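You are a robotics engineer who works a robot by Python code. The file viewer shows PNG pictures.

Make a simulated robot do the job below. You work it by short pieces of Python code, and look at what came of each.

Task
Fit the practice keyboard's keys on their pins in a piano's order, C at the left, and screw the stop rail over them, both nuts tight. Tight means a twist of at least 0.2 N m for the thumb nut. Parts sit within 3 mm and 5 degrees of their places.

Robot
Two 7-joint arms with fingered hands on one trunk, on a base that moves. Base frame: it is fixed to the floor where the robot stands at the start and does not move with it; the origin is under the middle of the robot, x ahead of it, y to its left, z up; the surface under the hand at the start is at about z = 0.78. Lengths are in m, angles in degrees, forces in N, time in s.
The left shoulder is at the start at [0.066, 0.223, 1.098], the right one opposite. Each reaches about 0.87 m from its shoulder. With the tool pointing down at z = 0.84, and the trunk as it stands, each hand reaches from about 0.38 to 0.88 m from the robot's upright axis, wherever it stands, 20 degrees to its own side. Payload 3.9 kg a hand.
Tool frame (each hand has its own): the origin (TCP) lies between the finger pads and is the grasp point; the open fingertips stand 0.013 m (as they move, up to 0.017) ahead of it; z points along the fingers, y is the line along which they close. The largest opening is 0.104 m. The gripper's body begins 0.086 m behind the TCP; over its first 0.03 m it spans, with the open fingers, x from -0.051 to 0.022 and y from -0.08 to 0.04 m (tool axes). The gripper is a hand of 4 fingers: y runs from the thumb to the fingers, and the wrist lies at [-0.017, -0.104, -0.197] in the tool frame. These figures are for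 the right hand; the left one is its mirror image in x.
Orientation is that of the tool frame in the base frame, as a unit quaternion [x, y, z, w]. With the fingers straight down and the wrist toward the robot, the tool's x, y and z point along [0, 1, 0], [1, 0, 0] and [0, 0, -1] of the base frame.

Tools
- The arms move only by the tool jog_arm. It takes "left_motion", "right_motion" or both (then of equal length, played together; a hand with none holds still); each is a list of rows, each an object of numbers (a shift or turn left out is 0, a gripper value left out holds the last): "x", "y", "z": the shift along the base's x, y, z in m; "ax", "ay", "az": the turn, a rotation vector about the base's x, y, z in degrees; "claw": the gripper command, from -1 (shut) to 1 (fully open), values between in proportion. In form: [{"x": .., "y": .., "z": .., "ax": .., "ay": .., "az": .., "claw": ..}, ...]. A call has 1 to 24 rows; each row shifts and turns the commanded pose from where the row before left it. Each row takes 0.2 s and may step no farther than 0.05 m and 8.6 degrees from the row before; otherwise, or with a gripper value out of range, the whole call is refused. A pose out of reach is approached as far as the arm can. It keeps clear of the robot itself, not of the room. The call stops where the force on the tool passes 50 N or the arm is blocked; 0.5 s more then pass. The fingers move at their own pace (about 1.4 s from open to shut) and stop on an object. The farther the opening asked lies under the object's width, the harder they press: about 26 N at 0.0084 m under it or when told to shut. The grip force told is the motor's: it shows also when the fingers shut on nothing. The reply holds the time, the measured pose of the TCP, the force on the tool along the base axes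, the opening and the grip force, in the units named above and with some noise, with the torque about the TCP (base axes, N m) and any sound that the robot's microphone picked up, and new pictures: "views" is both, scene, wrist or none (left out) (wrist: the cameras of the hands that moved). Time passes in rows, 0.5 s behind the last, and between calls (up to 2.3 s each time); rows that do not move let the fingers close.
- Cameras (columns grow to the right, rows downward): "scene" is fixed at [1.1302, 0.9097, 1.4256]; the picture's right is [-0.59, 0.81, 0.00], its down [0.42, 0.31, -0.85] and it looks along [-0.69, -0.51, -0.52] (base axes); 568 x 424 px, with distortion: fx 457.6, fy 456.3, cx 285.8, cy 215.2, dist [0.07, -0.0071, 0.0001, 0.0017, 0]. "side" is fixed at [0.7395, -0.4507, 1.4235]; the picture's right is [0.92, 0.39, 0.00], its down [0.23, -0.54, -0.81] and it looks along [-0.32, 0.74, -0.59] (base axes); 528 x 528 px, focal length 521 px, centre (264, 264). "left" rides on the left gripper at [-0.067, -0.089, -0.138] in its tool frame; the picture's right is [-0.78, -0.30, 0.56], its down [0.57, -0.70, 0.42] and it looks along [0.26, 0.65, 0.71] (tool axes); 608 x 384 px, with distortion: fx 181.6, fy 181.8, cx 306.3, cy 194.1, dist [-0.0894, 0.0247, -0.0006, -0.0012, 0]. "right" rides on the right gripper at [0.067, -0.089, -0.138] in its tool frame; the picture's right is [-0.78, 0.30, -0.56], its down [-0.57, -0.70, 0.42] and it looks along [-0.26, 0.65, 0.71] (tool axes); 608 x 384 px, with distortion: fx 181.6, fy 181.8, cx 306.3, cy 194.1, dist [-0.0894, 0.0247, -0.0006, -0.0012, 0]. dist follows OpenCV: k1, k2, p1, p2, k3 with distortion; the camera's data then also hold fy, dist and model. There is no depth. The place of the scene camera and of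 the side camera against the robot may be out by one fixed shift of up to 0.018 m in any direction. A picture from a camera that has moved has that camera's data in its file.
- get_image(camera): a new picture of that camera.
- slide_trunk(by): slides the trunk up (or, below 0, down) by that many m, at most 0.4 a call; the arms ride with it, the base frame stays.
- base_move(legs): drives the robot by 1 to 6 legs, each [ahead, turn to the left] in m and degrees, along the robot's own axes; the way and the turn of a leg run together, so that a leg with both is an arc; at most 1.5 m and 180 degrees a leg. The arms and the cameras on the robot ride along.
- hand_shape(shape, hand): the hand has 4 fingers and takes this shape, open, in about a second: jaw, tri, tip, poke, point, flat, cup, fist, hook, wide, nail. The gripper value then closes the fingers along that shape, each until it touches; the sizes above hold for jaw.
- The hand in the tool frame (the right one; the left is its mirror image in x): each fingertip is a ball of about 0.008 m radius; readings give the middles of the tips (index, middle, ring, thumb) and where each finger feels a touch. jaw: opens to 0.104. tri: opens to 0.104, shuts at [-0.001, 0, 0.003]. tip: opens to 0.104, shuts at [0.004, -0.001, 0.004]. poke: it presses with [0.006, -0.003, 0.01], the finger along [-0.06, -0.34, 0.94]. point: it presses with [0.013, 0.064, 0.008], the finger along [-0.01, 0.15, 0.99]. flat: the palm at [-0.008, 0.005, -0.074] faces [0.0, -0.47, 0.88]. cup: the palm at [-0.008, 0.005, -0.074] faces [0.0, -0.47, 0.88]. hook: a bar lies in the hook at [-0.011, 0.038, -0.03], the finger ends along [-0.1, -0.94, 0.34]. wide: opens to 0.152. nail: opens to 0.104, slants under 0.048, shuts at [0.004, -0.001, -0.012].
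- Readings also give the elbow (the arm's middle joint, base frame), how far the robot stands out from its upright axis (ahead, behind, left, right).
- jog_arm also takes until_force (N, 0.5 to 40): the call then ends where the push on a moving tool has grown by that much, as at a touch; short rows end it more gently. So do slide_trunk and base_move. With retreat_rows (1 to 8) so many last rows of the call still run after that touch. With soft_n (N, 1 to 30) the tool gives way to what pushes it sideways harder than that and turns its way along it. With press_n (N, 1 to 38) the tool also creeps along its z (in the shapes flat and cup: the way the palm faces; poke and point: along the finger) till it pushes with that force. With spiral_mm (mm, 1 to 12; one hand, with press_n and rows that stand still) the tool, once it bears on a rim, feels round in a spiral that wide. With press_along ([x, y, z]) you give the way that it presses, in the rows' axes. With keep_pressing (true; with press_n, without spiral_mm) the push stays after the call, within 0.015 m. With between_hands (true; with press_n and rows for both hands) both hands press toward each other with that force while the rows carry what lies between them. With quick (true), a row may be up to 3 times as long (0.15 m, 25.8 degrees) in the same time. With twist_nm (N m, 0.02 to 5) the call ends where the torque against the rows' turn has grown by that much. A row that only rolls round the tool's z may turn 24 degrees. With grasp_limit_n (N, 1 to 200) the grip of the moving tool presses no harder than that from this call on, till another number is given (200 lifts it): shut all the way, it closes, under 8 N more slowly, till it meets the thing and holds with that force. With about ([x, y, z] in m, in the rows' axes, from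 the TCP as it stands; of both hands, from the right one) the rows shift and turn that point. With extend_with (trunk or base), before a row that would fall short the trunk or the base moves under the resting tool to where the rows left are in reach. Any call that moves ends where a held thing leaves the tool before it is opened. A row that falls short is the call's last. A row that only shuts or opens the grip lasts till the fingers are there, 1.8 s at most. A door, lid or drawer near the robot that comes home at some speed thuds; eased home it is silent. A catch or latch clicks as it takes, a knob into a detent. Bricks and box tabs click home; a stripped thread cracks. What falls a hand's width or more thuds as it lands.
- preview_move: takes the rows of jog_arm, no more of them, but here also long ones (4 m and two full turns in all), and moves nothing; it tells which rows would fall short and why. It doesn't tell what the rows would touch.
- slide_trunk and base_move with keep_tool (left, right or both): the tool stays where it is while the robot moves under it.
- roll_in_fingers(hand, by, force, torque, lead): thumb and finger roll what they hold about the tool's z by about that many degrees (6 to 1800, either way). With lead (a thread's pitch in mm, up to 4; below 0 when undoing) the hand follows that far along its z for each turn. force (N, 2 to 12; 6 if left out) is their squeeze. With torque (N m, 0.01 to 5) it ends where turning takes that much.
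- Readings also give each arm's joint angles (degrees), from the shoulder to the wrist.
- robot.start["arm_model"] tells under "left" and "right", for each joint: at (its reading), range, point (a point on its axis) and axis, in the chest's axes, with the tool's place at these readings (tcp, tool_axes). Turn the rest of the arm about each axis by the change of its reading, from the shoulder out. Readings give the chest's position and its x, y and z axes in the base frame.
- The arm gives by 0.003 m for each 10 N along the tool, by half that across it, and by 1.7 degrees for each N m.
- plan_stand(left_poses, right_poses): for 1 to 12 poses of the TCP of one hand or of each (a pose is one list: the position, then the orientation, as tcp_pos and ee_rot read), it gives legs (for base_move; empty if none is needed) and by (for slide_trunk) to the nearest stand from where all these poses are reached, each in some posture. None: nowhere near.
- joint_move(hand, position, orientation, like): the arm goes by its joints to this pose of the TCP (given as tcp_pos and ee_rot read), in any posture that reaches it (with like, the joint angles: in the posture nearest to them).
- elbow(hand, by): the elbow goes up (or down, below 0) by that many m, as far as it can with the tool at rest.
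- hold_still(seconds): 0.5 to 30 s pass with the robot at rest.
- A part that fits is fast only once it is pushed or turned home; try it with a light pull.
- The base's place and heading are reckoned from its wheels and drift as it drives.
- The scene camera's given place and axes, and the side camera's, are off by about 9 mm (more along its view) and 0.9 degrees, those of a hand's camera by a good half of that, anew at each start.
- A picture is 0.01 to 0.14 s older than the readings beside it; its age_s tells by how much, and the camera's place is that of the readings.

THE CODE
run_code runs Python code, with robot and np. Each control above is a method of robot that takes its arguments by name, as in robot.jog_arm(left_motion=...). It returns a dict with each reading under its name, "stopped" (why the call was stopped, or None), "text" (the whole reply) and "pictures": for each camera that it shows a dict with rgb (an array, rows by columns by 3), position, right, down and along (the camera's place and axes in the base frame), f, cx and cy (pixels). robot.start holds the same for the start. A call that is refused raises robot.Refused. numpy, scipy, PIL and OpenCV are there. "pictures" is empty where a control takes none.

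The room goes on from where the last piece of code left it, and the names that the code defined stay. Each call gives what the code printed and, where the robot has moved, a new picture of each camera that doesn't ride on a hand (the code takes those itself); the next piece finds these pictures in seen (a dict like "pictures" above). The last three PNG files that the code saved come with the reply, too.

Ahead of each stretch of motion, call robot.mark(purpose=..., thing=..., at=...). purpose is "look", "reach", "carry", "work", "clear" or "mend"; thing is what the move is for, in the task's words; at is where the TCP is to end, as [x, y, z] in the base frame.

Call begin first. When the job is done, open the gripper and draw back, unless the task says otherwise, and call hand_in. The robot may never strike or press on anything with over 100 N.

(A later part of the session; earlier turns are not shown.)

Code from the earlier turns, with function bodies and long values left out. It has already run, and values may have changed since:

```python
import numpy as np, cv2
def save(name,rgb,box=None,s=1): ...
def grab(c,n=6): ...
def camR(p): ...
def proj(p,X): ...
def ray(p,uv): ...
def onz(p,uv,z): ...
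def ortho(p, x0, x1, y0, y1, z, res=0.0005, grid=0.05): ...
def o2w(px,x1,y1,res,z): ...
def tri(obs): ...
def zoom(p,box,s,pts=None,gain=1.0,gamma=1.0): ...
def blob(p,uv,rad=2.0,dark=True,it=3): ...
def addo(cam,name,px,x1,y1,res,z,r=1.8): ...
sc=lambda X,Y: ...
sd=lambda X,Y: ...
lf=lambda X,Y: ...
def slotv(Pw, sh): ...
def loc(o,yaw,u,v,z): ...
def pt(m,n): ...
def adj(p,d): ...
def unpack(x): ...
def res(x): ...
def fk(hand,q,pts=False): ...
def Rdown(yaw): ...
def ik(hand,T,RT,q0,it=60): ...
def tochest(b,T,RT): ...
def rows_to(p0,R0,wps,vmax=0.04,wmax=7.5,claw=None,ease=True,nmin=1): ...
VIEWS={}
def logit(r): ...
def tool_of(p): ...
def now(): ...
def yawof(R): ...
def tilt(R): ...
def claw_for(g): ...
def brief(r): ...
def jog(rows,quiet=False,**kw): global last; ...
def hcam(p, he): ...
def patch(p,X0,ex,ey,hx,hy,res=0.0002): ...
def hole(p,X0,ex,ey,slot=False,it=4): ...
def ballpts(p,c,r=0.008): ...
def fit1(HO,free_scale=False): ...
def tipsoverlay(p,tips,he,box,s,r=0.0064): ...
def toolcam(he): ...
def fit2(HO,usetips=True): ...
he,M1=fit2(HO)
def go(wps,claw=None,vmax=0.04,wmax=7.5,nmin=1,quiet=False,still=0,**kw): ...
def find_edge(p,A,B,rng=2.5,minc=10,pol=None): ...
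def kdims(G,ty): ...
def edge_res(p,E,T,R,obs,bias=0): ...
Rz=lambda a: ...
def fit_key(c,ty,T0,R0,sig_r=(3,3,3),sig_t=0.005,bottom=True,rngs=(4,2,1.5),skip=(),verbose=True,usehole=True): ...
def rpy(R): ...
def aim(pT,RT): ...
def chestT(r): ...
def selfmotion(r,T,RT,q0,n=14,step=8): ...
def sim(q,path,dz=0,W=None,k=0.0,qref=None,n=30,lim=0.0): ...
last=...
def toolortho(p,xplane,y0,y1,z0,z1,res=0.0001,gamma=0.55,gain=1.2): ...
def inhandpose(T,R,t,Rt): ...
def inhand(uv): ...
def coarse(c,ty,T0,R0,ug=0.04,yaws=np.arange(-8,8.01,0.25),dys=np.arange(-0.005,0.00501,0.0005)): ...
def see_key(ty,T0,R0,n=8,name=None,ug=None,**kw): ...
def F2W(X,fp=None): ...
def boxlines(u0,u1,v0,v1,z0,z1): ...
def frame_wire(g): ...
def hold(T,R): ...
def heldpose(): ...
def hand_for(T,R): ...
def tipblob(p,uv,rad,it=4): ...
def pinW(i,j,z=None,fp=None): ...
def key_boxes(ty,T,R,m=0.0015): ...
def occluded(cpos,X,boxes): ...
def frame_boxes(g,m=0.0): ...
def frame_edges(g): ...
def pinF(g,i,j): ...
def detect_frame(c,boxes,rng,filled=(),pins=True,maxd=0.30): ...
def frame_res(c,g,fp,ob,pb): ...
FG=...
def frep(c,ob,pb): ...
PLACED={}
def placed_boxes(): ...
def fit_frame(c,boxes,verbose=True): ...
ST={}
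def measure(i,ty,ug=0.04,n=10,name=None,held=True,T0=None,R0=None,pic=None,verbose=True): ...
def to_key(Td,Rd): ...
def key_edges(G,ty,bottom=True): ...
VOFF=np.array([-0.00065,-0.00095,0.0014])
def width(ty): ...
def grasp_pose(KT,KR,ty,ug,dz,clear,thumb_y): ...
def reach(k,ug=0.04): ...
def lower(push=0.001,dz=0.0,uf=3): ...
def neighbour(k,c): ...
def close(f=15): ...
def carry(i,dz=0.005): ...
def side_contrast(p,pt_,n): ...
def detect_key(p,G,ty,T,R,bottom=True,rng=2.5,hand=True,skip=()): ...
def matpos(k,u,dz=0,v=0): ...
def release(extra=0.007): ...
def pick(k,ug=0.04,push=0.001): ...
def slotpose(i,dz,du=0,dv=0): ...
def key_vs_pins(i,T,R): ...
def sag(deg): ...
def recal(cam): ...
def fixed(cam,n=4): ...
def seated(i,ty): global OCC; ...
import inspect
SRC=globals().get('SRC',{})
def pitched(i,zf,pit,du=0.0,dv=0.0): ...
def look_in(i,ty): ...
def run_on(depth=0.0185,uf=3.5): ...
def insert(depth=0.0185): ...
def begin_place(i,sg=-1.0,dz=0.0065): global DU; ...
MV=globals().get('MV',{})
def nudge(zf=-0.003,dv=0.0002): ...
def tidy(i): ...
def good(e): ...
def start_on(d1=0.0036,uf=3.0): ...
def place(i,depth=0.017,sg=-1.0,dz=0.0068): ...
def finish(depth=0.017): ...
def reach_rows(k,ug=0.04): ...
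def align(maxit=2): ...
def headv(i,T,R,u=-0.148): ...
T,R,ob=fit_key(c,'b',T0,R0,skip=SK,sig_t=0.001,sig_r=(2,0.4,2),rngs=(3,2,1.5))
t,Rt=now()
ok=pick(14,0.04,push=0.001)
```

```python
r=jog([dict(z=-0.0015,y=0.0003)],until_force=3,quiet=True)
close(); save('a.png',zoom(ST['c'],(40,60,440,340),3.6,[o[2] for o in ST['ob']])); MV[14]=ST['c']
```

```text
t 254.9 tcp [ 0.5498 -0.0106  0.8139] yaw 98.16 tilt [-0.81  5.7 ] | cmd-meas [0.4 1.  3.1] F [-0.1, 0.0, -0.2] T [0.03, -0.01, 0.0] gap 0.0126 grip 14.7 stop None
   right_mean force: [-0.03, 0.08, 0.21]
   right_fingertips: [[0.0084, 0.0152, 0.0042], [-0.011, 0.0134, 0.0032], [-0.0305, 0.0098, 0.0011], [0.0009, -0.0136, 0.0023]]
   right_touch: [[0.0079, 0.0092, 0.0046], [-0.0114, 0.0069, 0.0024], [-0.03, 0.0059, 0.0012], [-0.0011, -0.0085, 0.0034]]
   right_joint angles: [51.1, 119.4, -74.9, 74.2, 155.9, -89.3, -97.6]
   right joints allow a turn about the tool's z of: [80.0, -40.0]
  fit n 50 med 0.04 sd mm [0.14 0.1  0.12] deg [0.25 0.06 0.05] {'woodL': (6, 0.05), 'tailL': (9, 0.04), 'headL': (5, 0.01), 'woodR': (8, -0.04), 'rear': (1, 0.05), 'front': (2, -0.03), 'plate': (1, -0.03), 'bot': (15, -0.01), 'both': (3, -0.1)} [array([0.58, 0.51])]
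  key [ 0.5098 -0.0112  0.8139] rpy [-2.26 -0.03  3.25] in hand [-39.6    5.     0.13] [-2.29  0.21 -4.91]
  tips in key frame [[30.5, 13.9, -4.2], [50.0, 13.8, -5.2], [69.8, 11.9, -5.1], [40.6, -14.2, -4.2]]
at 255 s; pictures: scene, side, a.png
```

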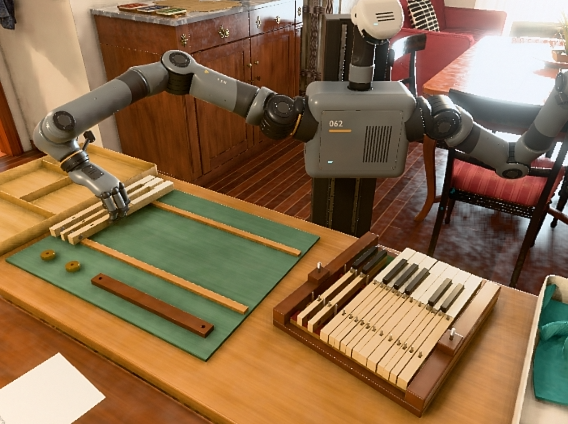

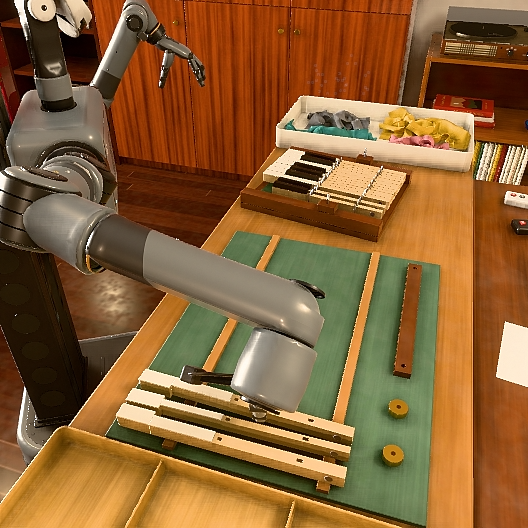

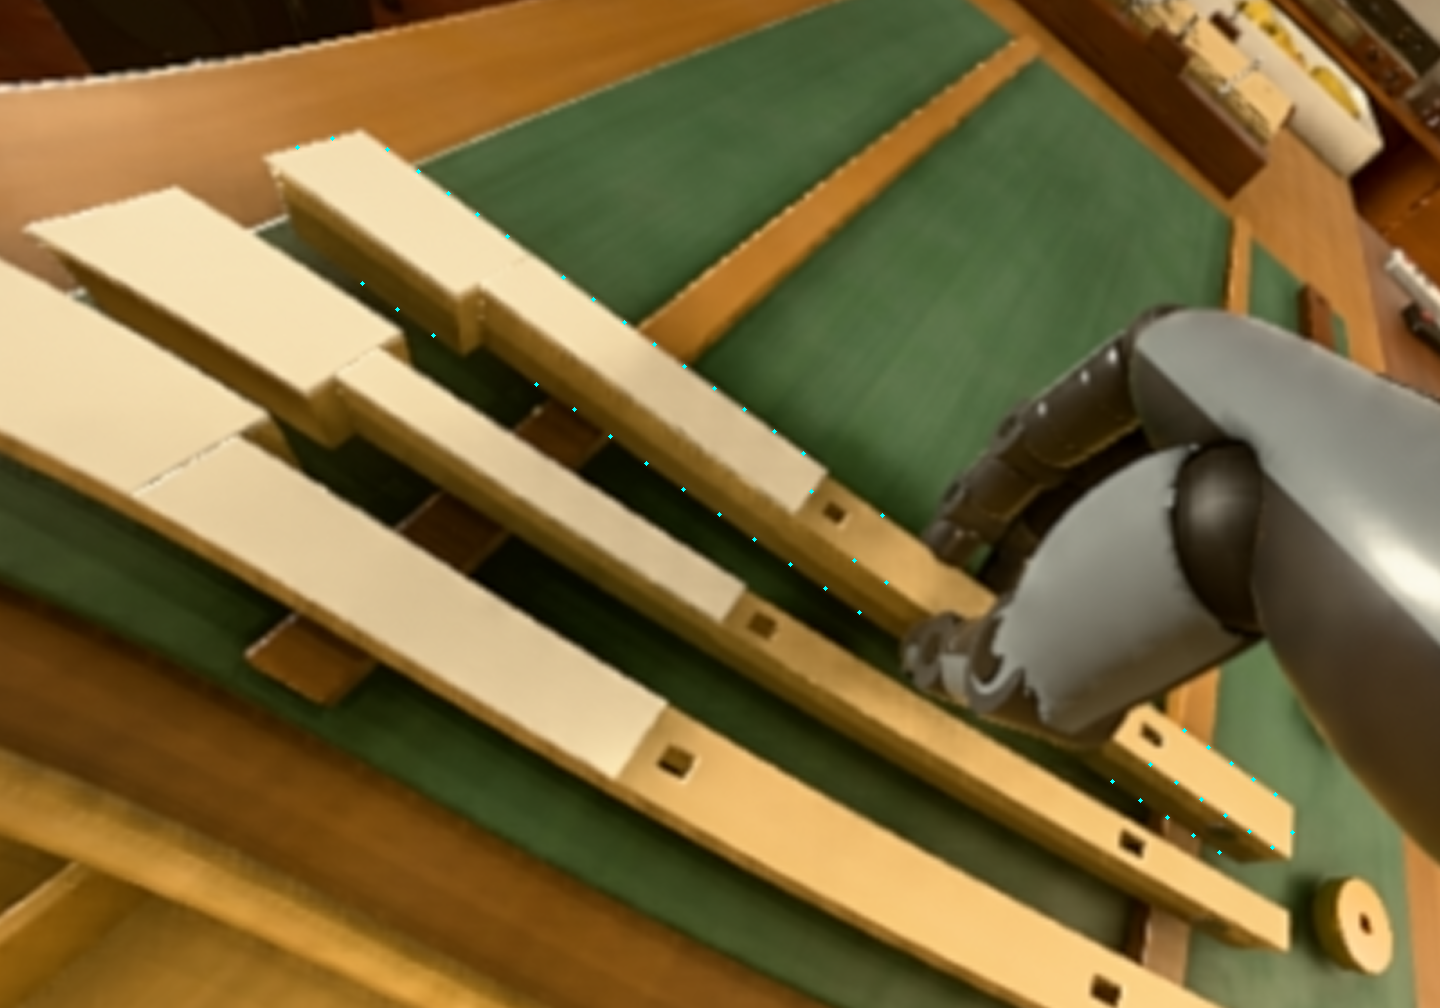

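```python
ok=begin_place(12,sg=-1.0,dz=0.0072); print(ok)
print('heads',round(headv(11,*PLACED[11][1:]),2),round(headv(12,ST['T'],ST['R']),2))
if ok and headv(12,ST['T'],ST['R'])-headv(11,*PLACED[11][1:])<1.6: print(finish(0.0165))
```

```text
t 260.7 tcp [0.47   0.6198 0.8613] yaw 90.48 tilt [2.35 6.56] | cmd-meas [-0.5  0.2  4. ] F [-0.1, 0.2, -0.1] T [-0.04, 0.0, 0.04] gap 0.0109 grip 15.2 stop None
   right_fingertips: [[0.0084, 0.0152, 0.0042], [-0.011, 0.0134, 0.0032], [-0.0295, 0.0115, -0.0003], [0.0009, -0.0136, 0.0023]]
   right_touch: [[0.0082, 0.0093, 0.0046], [-0.011, 0.0075, 0.0034], [-0.0303, 0.0049, -0.0003], [-0.0005, -0.0082, 0.0032]]
   right_joint angles: [76.2, 60.4, -59.6, 98.5, 99.8, -58.7, 0.0]
   right joints allow a turn about the tool's z of: [170.0, -80.0]
  fit n 49 med 0.04 sd mm [0.27 0.09 0.11] deg [0.28 0.09 0.07] {'woodL': (6, 0.09), 'tailL': (9, 0.03), 'headL': (4, -0.08), 'woodR': (8, -0.02), 'rear': (1, 0.02), 'front': (2, -0.0), 'plate': (1, -0.43), 'bot': (14, 0.01), 'both': (4, -0.01)} [array([ 0.16, -0.03])]
  frame: edges 16 pins 4 cam corr [-1.18 -0.02 -0.8 ] [ 0.35 -0.02 -0.02] sd [0.41 0.4  0.47] med px 0.11
  in hand [-39.46   5.08  -1.04] [-1.64 -0.97 -5.45] | holes-pins (u,v,z): front [0.3  0.25 3.04] back [ 0.29 -1.27  3.41] rpy [ 1.06 -0.19 -0.79]
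  in hand [-39.39   4.92  -0.97] [-1.8  -0.91 -5.33] | holes-pins (u,v,z): front [ 0.24 -0.71  2.53] back [ 0.23 -0.33  2.72] rpy [-0.33 -0.1   0.19]
  in hand [-39.18   4.96  -0.94] [-1.39 -0.78 -5.33] | holes-pins (u,v,z): front [ 0.81 -0.11 -2.84] back [ 0.8  0.3 -2.8] rpy [-0.12 -0.02  0.21]
True
heads -0.38 -0.6
  inserted: front [ -0.6  -0.2 -16.9] back [ -0.6  -0.1 -16.5] shift in hand [-0.3  0.1 -0.1] [ 0.1 -0.2 -0.1] n 32 F [0.8, 0.8, -0.5] 
  after release: front [  0.6  -1.7 -32.4] back [  0.6  -1.9 -32.3] [-5.4 -0.1 -0.1] n 35 SEATED
True
at 265 s; pictures: scene, side, a.png, b.png
```

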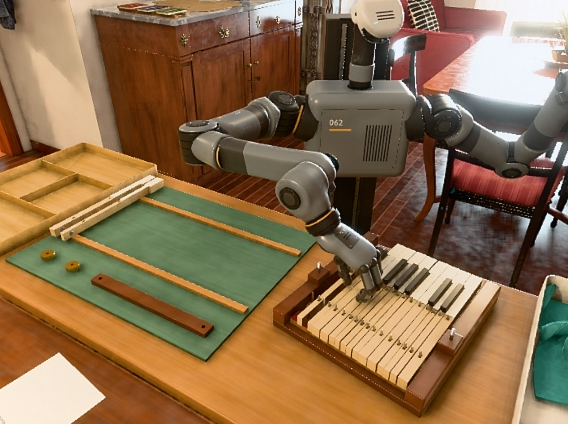

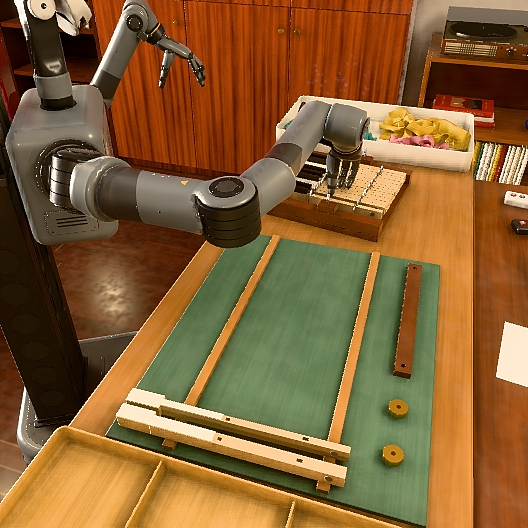

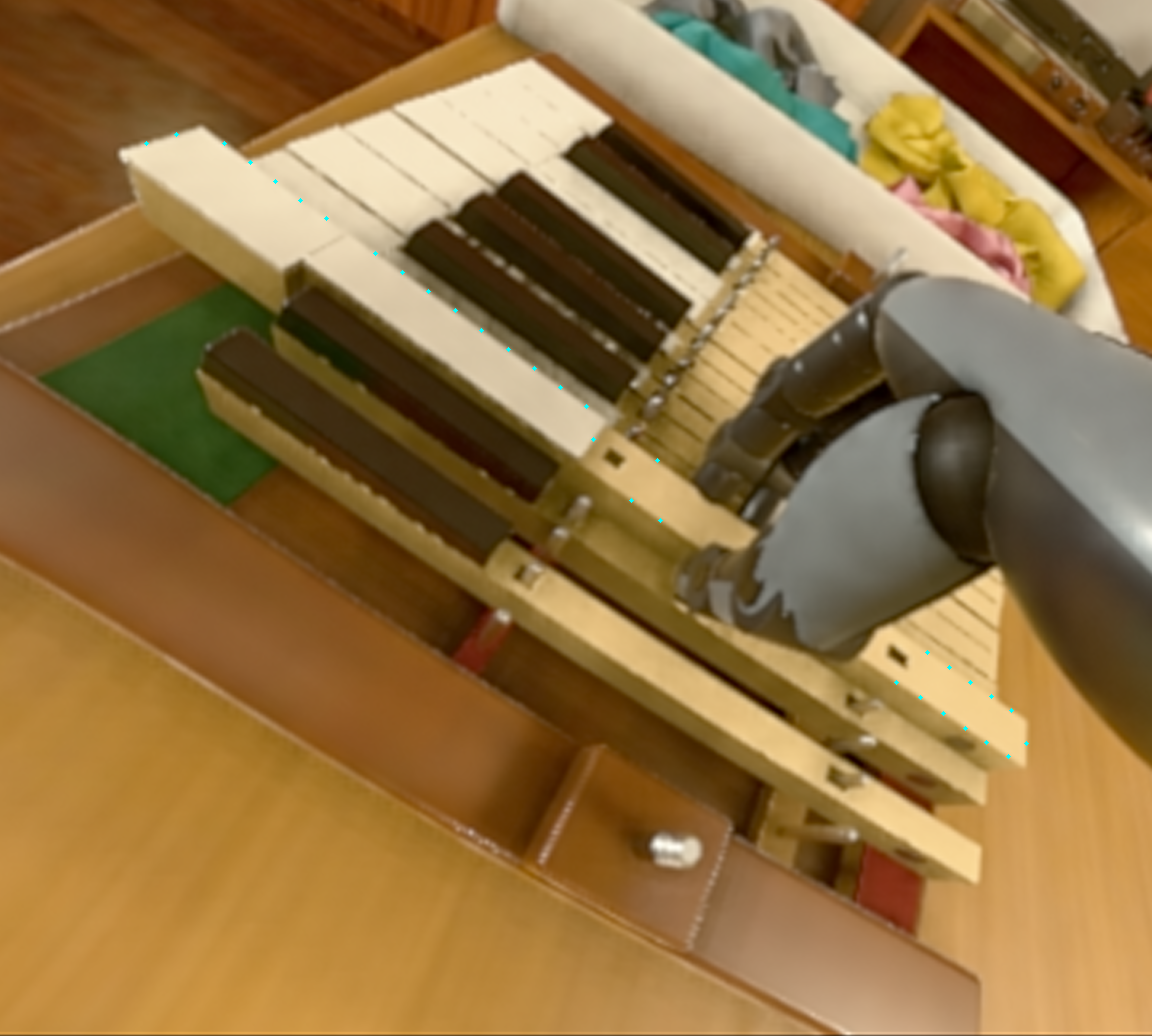

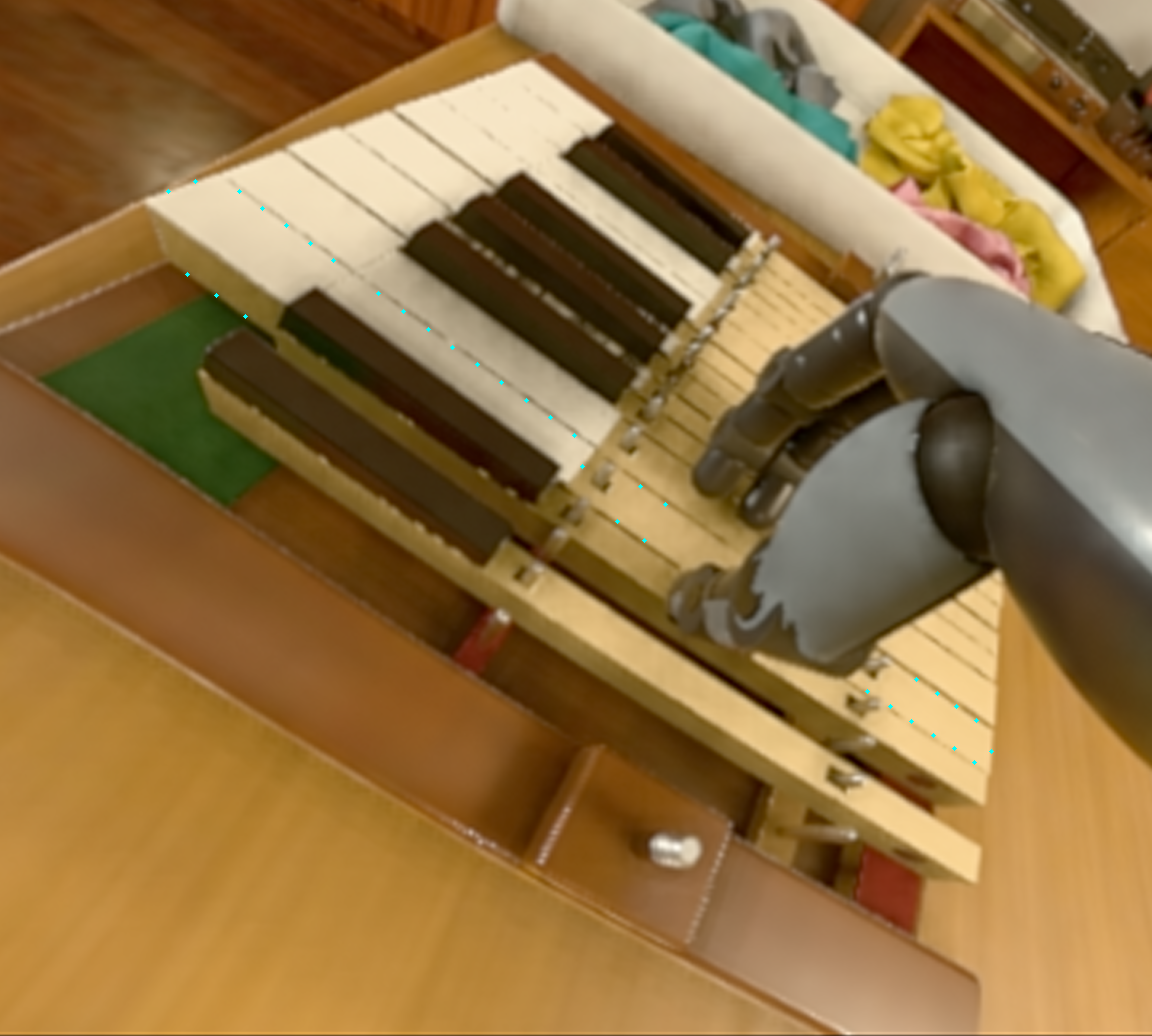

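```python
brief(last); print(last['text'])
```

```text
t 265.3 tcp [0.4668 0.6209 0.8429] yaw 91.44 tilt [1.11 6.64] | cmd-meas [1.9 0.3 1.1] F [-0.1, -0.1, 0.0] T [-0.03, -0.03, 0.0] gap 0.0209 grip 0.1 stop None
   right_mean force: [0.16, 0.11, -0.09]
   right_fingertips: [[0.0084, 0.0187, 0.004], [-0.0111, 0.019, 0.0038], [-0.0311, 0.0199, 0.001], [-0.0001, -0.0208, 0.0025]]
   right_joint angles: [75.8, 59.4, -61.4, 97.7, 99.7, -58.0, -1.3]
   right joints allow a turn about the tool's z of: [170.0, -80.0]
clock: 265.3
left_tcp_pos: [-0.0926, 0.9144, 0.9269]
left_ee_rot: [0.454, 0.891, 0.001, 0.0]
left_ft_force: [-0.6, 0.3, -0.2]
left_mean force: [-0.24, 0.34, -0.13]
left_ft_torque: [0.02, 0.01, -0.02]
left_finger_gap: 0.1036
left_gripper_force: 0.0
left_shape: jaw
left_fingertips: [[-0.0117, 0.0588, 0.0032], [0.0109, 0.06, 0.0039], [0.0355, 0.0602, -0.0001], [0.0, -0.0605, 0.0005]]
left_joint angles: [-10.9, 54.5, 61.3, 131.3, 79.3, -110.6, 7.9]
left_elbow: [-0.3187, 0.7162, 0.8329]
right_tcp_pos: [0.469, 0.622, 0.8436]
right_ee_rot: [-0.013, 0.998, 0.01, -0.058]
right_ft_force: [-0.1, -0.1, 0.0]
right_mean force: [0.16, 0.11, -0.09]
right_ft_torque: [-0.03, -0.03, 0.0]
right_finger_gap: 0.0209
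right_gripper_force: 0.1
right_shape: jaw
right_fingertips: [[0.0084, 0.0187, 0.004], [-0.0111, 0.019, 0.0038], [-0.0311, 0.0199, 0.001], [-0.0001, -0.0208, 0.0025]]
right_joint angles: [75.8, 59.4, -61.4, 97.7, 99.7, -58.0, -1.3]
right_elbow: [0.4191, 0.1718, 1.0016]
right joints allow a turn about the tool's z of: [170.0, -80.0]
trunk travel left (down, up): [-0.429, 0.511]
robot x, y, heading: [-0.0711, 0.3065, 36.0]
stands out: [0.69, 0.235, 0.557, 0.468]
chest position: [-0.0726, 0.3098, 0.9793]
chest axes: [[0.8088, 0.5881, -0.0001], [-0.5881, 0.8088, -0.0001], [0.0, 0.0001, 1.0]]
stops so far: 1
at 265 s; pictures: none, as the robot has not moved
```

```python
SRC['pick']='''
def pick(k,ug=0.04,push=0.001):
    reach(k,ug)
    r,d=lower(push)
    if r['stopped'] or d<0.0005: print('  not deep enough / touched'); return False
    if d<0.0022: jog([dict(z=-float(0.0028-d))],until_force=3,quiet=True)
    close()
    t,Rt=now(); dep=[-(ST['KR'].T@(t+Rt@np.array(q)-ST['KT'])-VOFF)[2] for q in last['right_fingertips']]
    save('a.png',zoom(ST['c'],(40,60,440,340),3.6,[o[2] for o in ST['ob']])); MV[k]=ST['c']
    return min(dep[0],dep[1],dep[3])>0.0015 and last['right_gripper_force']>10
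'''
exec(SRC['pick'],globals())
ok=pick(15,0.032,push=0.0006); print(ok)
```

```text
t 269.8 tcp [ 0.5451 -0.0463  0.8248] yaw 98.22 tilt [-0.77  5.88] | cmd-meas [-0.6  1.9  1.7] F [0.3, 0.4, -1.0] T [-0.02, 0.02, -0.03] gap 0.0114 grip 0.0 stop None
   right_fingertips: [[0.0076, 0.0142, 0.0037], [-0.0112, 0.0144, 0.0045], [-0.0306, 0.0138, 0.0002], [0.0, -0.0147, 0.0035]]
   right_joint angles: [48.9, 119.2, -74.9, 68.1, 156.8, -94.1, -101.5]
   right joints allow a turn about the tool's z of: [70.0, -30.0]
  fit n 45 med 0.03 sd mm [0.13 0.08 0.12] deg [0.23 0.06 0.04] {'woodL': (6, -0.01), 'tailL': (9, 0.05), 'headL': (5, -0.03), 'woodR': (7, -0.02), 'rear': (1, 0.0), 'front': (2, 0.0), 'plate': (1, -0.02), 'bot': (13, 0.0), 'both': (1, -0.4)} [array([ 0.14, -0.09])]
  key [ 0.5141 -0.0477  0.8149] rpy [-0.21 -0.04  5.7 ] in hand [-30.91   3.1   -9.87] [-0.29  0.02 -2.51]
  to go (mm) [ 0.16  1.89 -8.5 ] key vs mat model [0.8 0.  0.3]
t 270.8 tcp [ 0.5451 -0.0415  0.8177] yaw 98.63 tilt [-0.89  5.9 ] | cmd-meas [-0.5 -0.5  0.3] F [-1.1, 0.5, 0.3] T [-0.02, 0.04, -0.01] gap 0.0114 grip 0.0 stop None
   right_fingertips: [[0.0076, 0.0142, 0.0037], [-0.0112, 0.0144, 0.0045], [-0.0306, 0.0138, 0.0002], [0.0, -0.0147, 0.0035]]
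   right_joint angles: [48.6, 118.8, -75.3, 68.7, 156.8, -93.1, -102.1]
   right joints allow a turn about the tool's z of: [80.0, -40.0]
  fit n 45 med 0.05 sd mm [0.23 0.09 0.1 ] deg [0.29 0.09 0.07] {'woodL': (5, 0.06), 'tailL': (9, 0.04), 'headL': (5, -0.04), 'woodR': (7, -0.04), 'rear': (1, 0.02), 'front': (2, -0.0), 'plate': (1, -0.25), 'bot': (14, -0.0), 'both': (1, -0.38)} [array([0.09, 0.1 ]), array([ 0.05, -0.09])]
  key [ 0.5133 -0.044   0.8162] rpy [-4.89 -0.14  5.58] in hand [-31.75   2.23  -1.5 ] [-4.89 -0.1  -3.05]
  thumb centre: depth 4.7, off the face 9.1 mm
t 271.8 tcp [ 0.5452 -0.0414  0.8174] yaw 98.67 tilt [-0.88  5.89] | cmd-meas [-0.7 -0.5  0.6] F [0.7, -0.1, 0.5] T [-0.02, -0.01, -0.02] gap 0.004 grip 15.4 stop None
   right_mean force: [0.08, 0.0, 0.09]
   right_fingertips: [[0.0081, 0.0114, 0.0043], [-0.0109, 0.0103, 0.0032], [-0.0294, 0.0069, 0.0008], [0.0001, -0.0108, 0.0032]]
   right_touch: [[0.0077, 0.006, 0.0045], [-0.0097, 0.0039, 0.0033], [-0.0289, 0.0009, 0.001], [-0.0015, -0.0048, 0.0032]]
   right_joint angles: [48.6, 118.8, -75.3, 68.7, 156.8, -93.1, -102.2]
   right joints allow a turn about the tool's z of: [80.0, -40.0]
  fit n 49 med 0.04 sd mm [0.12 0.09 0.1 ] deg [0.26 0.06 0.04] {'woodL': (6, 0.03), 'tailL': (9, 0.09), 'headL': (5, 0.0), 'woodR': (7, -0.05), 'rear': (1, 0.03), 'front': (2, -0.02), 'plate': (1, -0.0), 'bot': (14, -0.0), 'both': (4, -0.08)} [array([ 0.21, -0.01]), array([-0.  , -0.09])]
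  key [ 0.5136 -0.0414  0.8162] rpy [-4.14 -0.09  2.38] in hand [-31.21   4.76  -1.19] [-4.16 -0.05 -6.29]
  tips in key frame [[22.5, 10.2, -3.0], [41.5, 11.2, -3.8], [60.4, 9.9, -3.5], [32.9, -11.0, -4.3]]
True
at 272 s; pictures: scene, side, a.png
```

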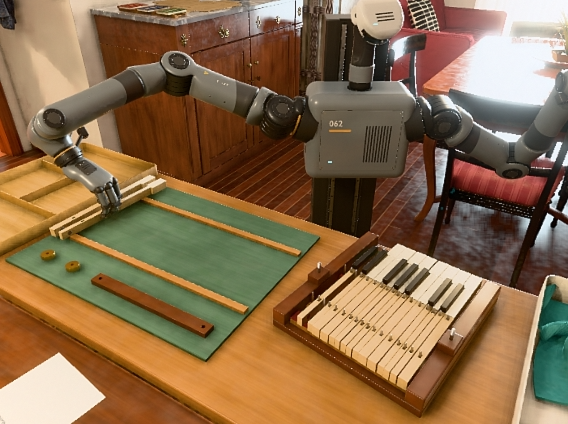

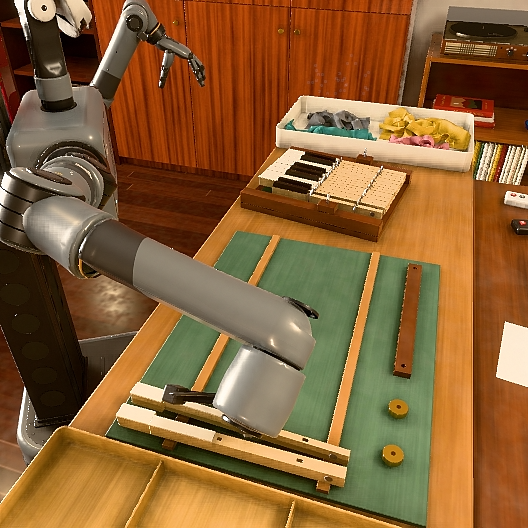

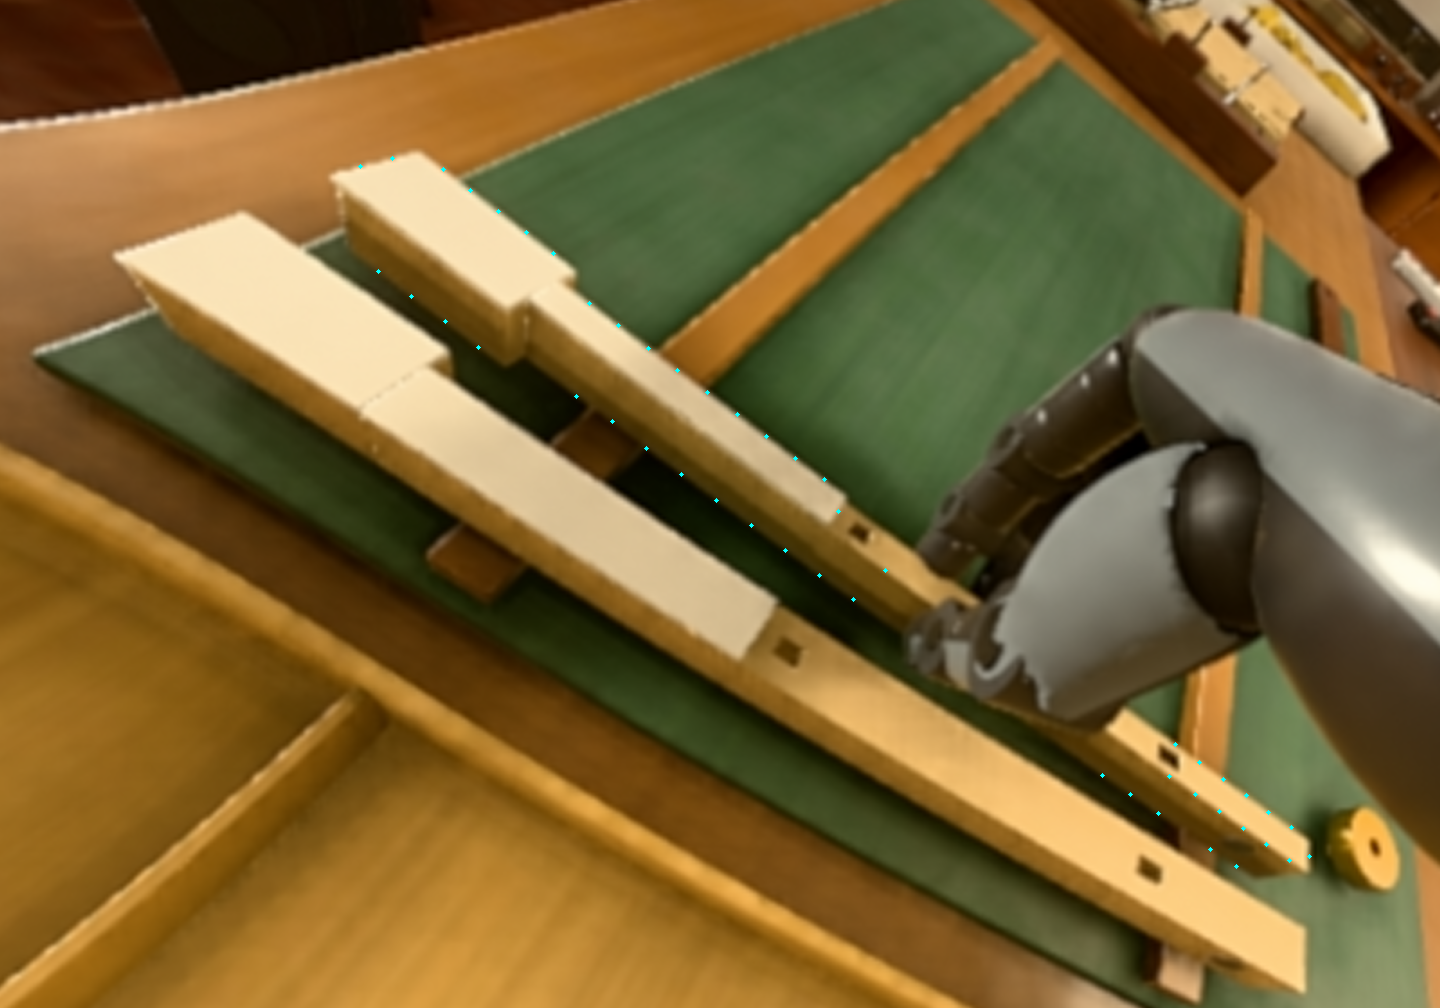

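```python
ok=begin_place(14,sg=-0.7,dz=0.008); print(ok)
print('head',round(headv(14,ST['T'],ST['R']),2))
if ok and headv(14,ST['T'],ST['R'])<1.0: print(finish(0.0168))
```

```text
t 277.5 tcp [0.4588 0.5949 0.8643] yaw 92.13 tilt [4.18 6.35] | cmd-meas [ 0.5 -0.5  3. ] F [-0.7, -0.5, -1.1] T [0.03, -0.02, 0.01] gap 0.0037 grip 14.8 stop None
   right_fingertips: [[0.0081, 0.0114, 0.0043], [-0.0104, 0.0105, 0.0038], [-0.0294, 0.0069, 0.0008], [0.0001, -0.0108, 0.0032]]
   right_touch: [[0.0074, 0.0058, 0.0044], [-0.0099, 0.0034, 0.0027], [-0.0284, 0.0011, 0.0003], [-0.002, -0.0056, 0.0035]]
   right_joint angles: [74.1, 66.6, -57.9, 105.1, 102.6, -56.6, -1.5]
   right joints allow a turn about the tool's z of: [200.0, -90.0]
  fit n 49 med 0.06 sd mm [0.15 0.09 0.1 ] deg [0.27 0.06 0.05] {'woodL': (6, 0.15), 'tailL': (9, 0.07), 'headL': (4, -0.08), 'woodR': (8, -0.02), 'rear': (1, 0.01), 'front': (2, -0.01), 'plate': (1, -0.07), 'bot': (14, 0.01), 'both': (4, -0.05)} [array([0.12, 0.13]), array([ 0.03, -0.07])]
  frame: edges 13 pins 1 cam corr [0.85 0.23 0.41] [ 0.01 -0.05  0.02] sd [0.55 0.29 0.62] med px 0.07
  in hand [-30.82   5.02  -1.59] [-3.26 -0.42 -7.04] | holes-pins (u,v,z): front [1.32 0.49 5.94] back [ 1.31 -0.8   5.42] rpy [ 1.11  0.27 -0.67]
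  in hand [-30.8    5.03  -1.56] [-3.34 -0.41 -7.07] | holes-pins (u,v,z): front [-0.45  0.17  1.53] back [-0.45 -0.41  1.19] rpy [-0.1   0.18 -0.3 ]
  in hand [-30.83   4.91  -1.58] [-3.08 -0.43 -6.88] | holes-pins (u,v,z): front [ 0.35 -0.36 -3.08] back [ 0.35 -0.91 -3.18] rpy [ 0.18  0.05 -0.29]
True
head 0.31
  inserted: front [  0.5  -0.3 -17.6] back [  0.5  -0.6 -17.6] shift in hand [ 0. -0. -0.] [-0.1 -0.1  0. ] n 31 F [0.3, 0.5, 0.0] 
  after release: front [  0.2  -0.7 -31.8] back [  0.2  -1.1 -31.8] [-1.7 -0.  -0.2] n 26 SEATED
True
at 282 s; pictures: scene, side, a.png, b.png
```

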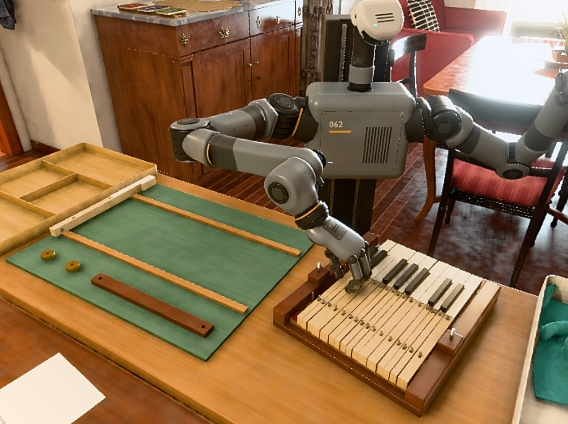

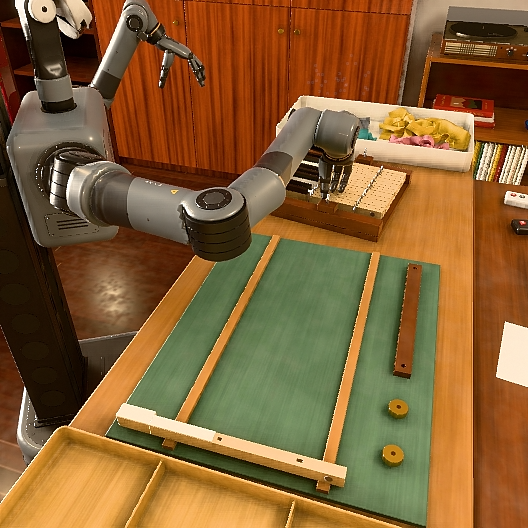

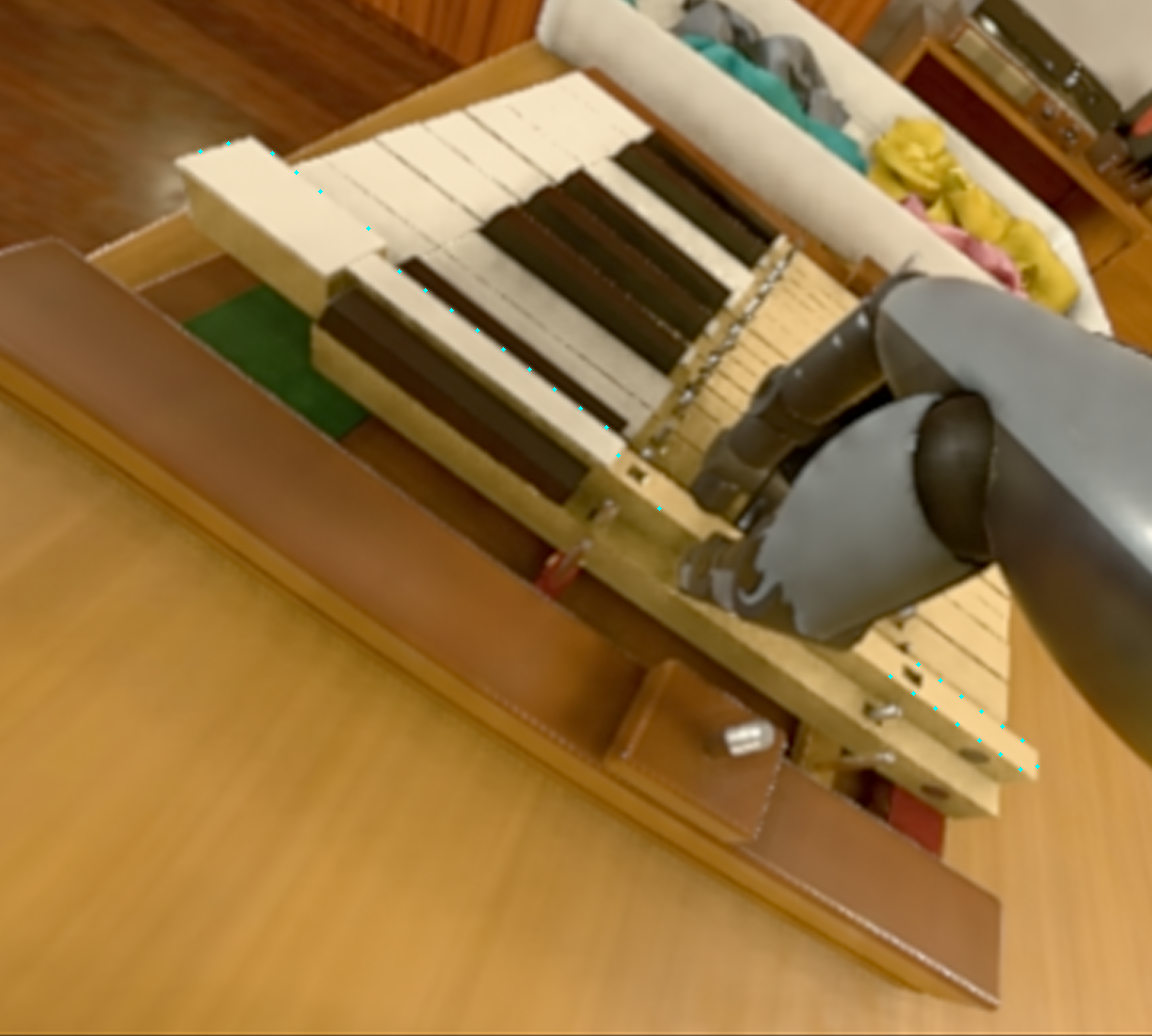

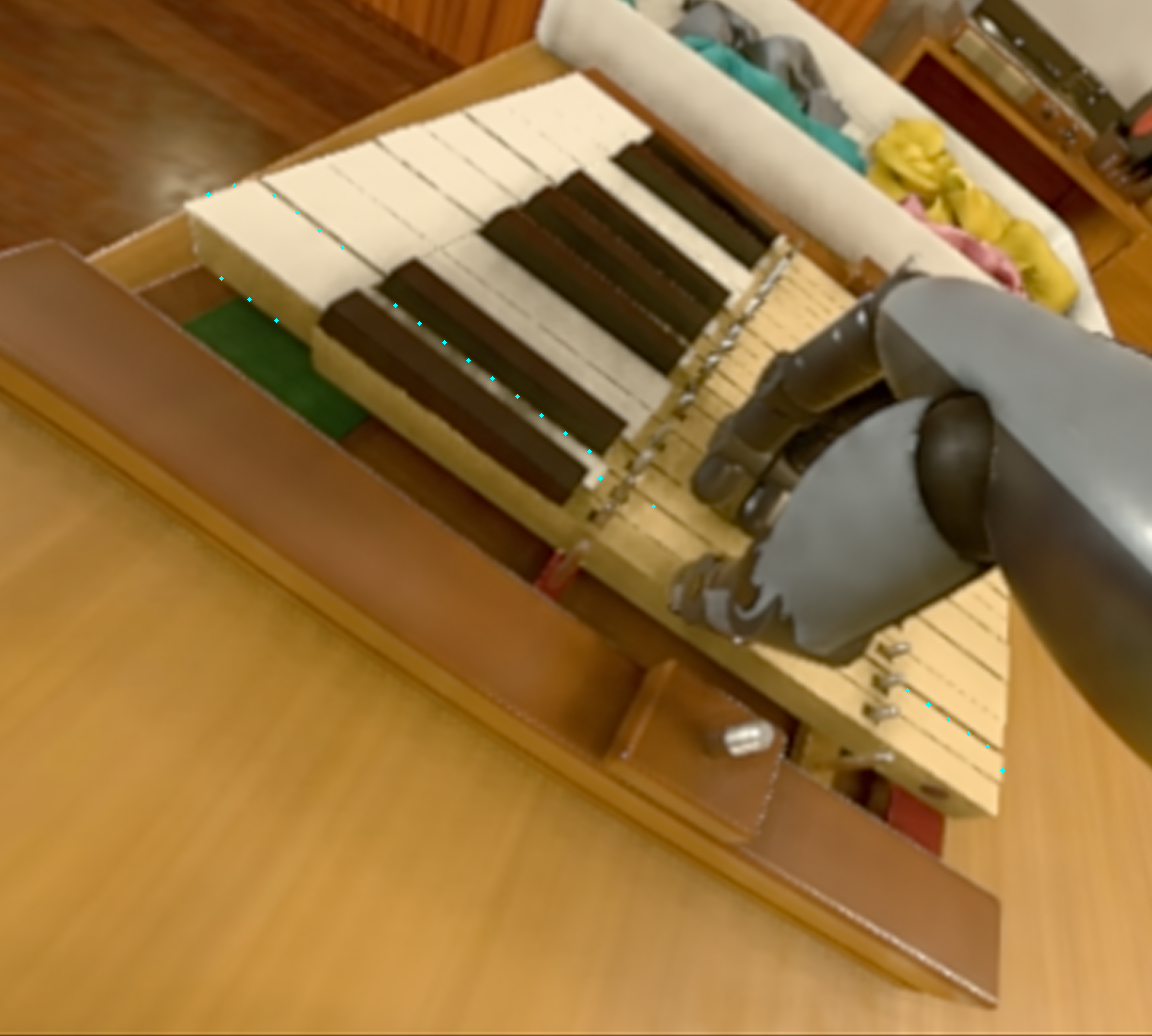

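```python
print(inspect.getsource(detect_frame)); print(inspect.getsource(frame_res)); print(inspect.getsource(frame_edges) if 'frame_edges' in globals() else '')
print(list(VIEWS.keys()))
p=grab('right',16); c=hcam(p,he); d,fo,pb=fit_frame(c,placed_boxes()); cN=adj(c,d); VIEWS['s14']=p
print(pb)
save('a.png',zoom(cN,(60,100,420,384),4,[o[2] for o in fo]+[o[2] for o in pb]+[proj(cN,F2W([u,-0.1086,FG['zp']])) for u in (0,0.11)],gamma=0.7))
```

```text
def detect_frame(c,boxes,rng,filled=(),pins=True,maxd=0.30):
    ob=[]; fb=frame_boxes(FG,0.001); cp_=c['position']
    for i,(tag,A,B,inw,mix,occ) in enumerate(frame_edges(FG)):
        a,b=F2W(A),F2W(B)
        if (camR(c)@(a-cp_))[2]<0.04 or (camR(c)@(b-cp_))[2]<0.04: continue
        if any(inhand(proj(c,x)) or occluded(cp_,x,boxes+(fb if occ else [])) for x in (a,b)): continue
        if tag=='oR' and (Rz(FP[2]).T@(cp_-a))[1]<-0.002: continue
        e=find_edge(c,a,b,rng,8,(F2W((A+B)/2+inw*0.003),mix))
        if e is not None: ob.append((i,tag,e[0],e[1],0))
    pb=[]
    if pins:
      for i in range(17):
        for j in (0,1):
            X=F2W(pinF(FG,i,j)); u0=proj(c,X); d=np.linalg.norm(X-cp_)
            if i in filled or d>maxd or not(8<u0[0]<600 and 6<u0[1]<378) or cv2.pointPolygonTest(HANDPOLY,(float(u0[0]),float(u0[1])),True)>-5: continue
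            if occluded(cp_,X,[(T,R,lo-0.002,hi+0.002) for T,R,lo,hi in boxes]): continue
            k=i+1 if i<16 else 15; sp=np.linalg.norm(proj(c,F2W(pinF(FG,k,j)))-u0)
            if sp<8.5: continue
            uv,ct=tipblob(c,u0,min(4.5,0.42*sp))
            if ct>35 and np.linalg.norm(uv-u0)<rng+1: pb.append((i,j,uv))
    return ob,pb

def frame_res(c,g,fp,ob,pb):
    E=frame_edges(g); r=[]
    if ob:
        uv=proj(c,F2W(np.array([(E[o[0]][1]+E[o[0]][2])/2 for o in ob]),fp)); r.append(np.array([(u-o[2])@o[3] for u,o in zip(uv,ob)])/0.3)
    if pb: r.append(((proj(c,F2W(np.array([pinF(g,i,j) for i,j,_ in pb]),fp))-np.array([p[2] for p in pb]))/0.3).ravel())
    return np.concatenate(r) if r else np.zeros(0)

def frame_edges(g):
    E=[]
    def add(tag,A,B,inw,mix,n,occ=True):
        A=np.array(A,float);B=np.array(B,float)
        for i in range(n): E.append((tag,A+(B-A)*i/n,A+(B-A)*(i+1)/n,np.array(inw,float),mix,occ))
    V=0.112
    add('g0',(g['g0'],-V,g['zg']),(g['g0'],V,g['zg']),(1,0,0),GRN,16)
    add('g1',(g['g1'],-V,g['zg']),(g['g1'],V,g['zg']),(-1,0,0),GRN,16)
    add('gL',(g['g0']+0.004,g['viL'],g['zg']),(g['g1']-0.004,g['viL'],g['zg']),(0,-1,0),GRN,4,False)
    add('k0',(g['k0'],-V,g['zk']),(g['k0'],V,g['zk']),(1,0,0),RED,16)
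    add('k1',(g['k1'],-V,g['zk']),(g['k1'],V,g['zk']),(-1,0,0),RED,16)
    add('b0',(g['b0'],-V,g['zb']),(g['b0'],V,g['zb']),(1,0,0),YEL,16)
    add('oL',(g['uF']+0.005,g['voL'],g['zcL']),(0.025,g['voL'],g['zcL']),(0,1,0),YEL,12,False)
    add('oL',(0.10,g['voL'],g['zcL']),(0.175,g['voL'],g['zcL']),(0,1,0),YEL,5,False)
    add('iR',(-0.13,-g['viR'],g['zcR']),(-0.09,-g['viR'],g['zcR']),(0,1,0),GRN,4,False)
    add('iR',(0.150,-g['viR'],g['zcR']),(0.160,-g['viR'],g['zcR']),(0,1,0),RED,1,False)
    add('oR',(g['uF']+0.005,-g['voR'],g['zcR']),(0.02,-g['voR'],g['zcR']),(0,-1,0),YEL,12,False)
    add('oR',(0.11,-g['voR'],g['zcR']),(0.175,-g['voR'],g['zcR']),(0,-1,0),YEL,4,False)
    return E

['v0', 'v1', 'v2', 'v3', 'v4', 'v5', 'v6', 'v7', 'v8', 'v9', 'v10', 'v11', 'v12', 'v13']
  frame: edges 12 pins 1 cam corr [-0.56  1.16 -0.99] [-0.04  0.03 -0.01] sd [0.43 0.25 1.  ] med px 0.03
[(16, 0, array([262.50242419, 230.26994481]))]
at 282 s; pictures: a.png
```

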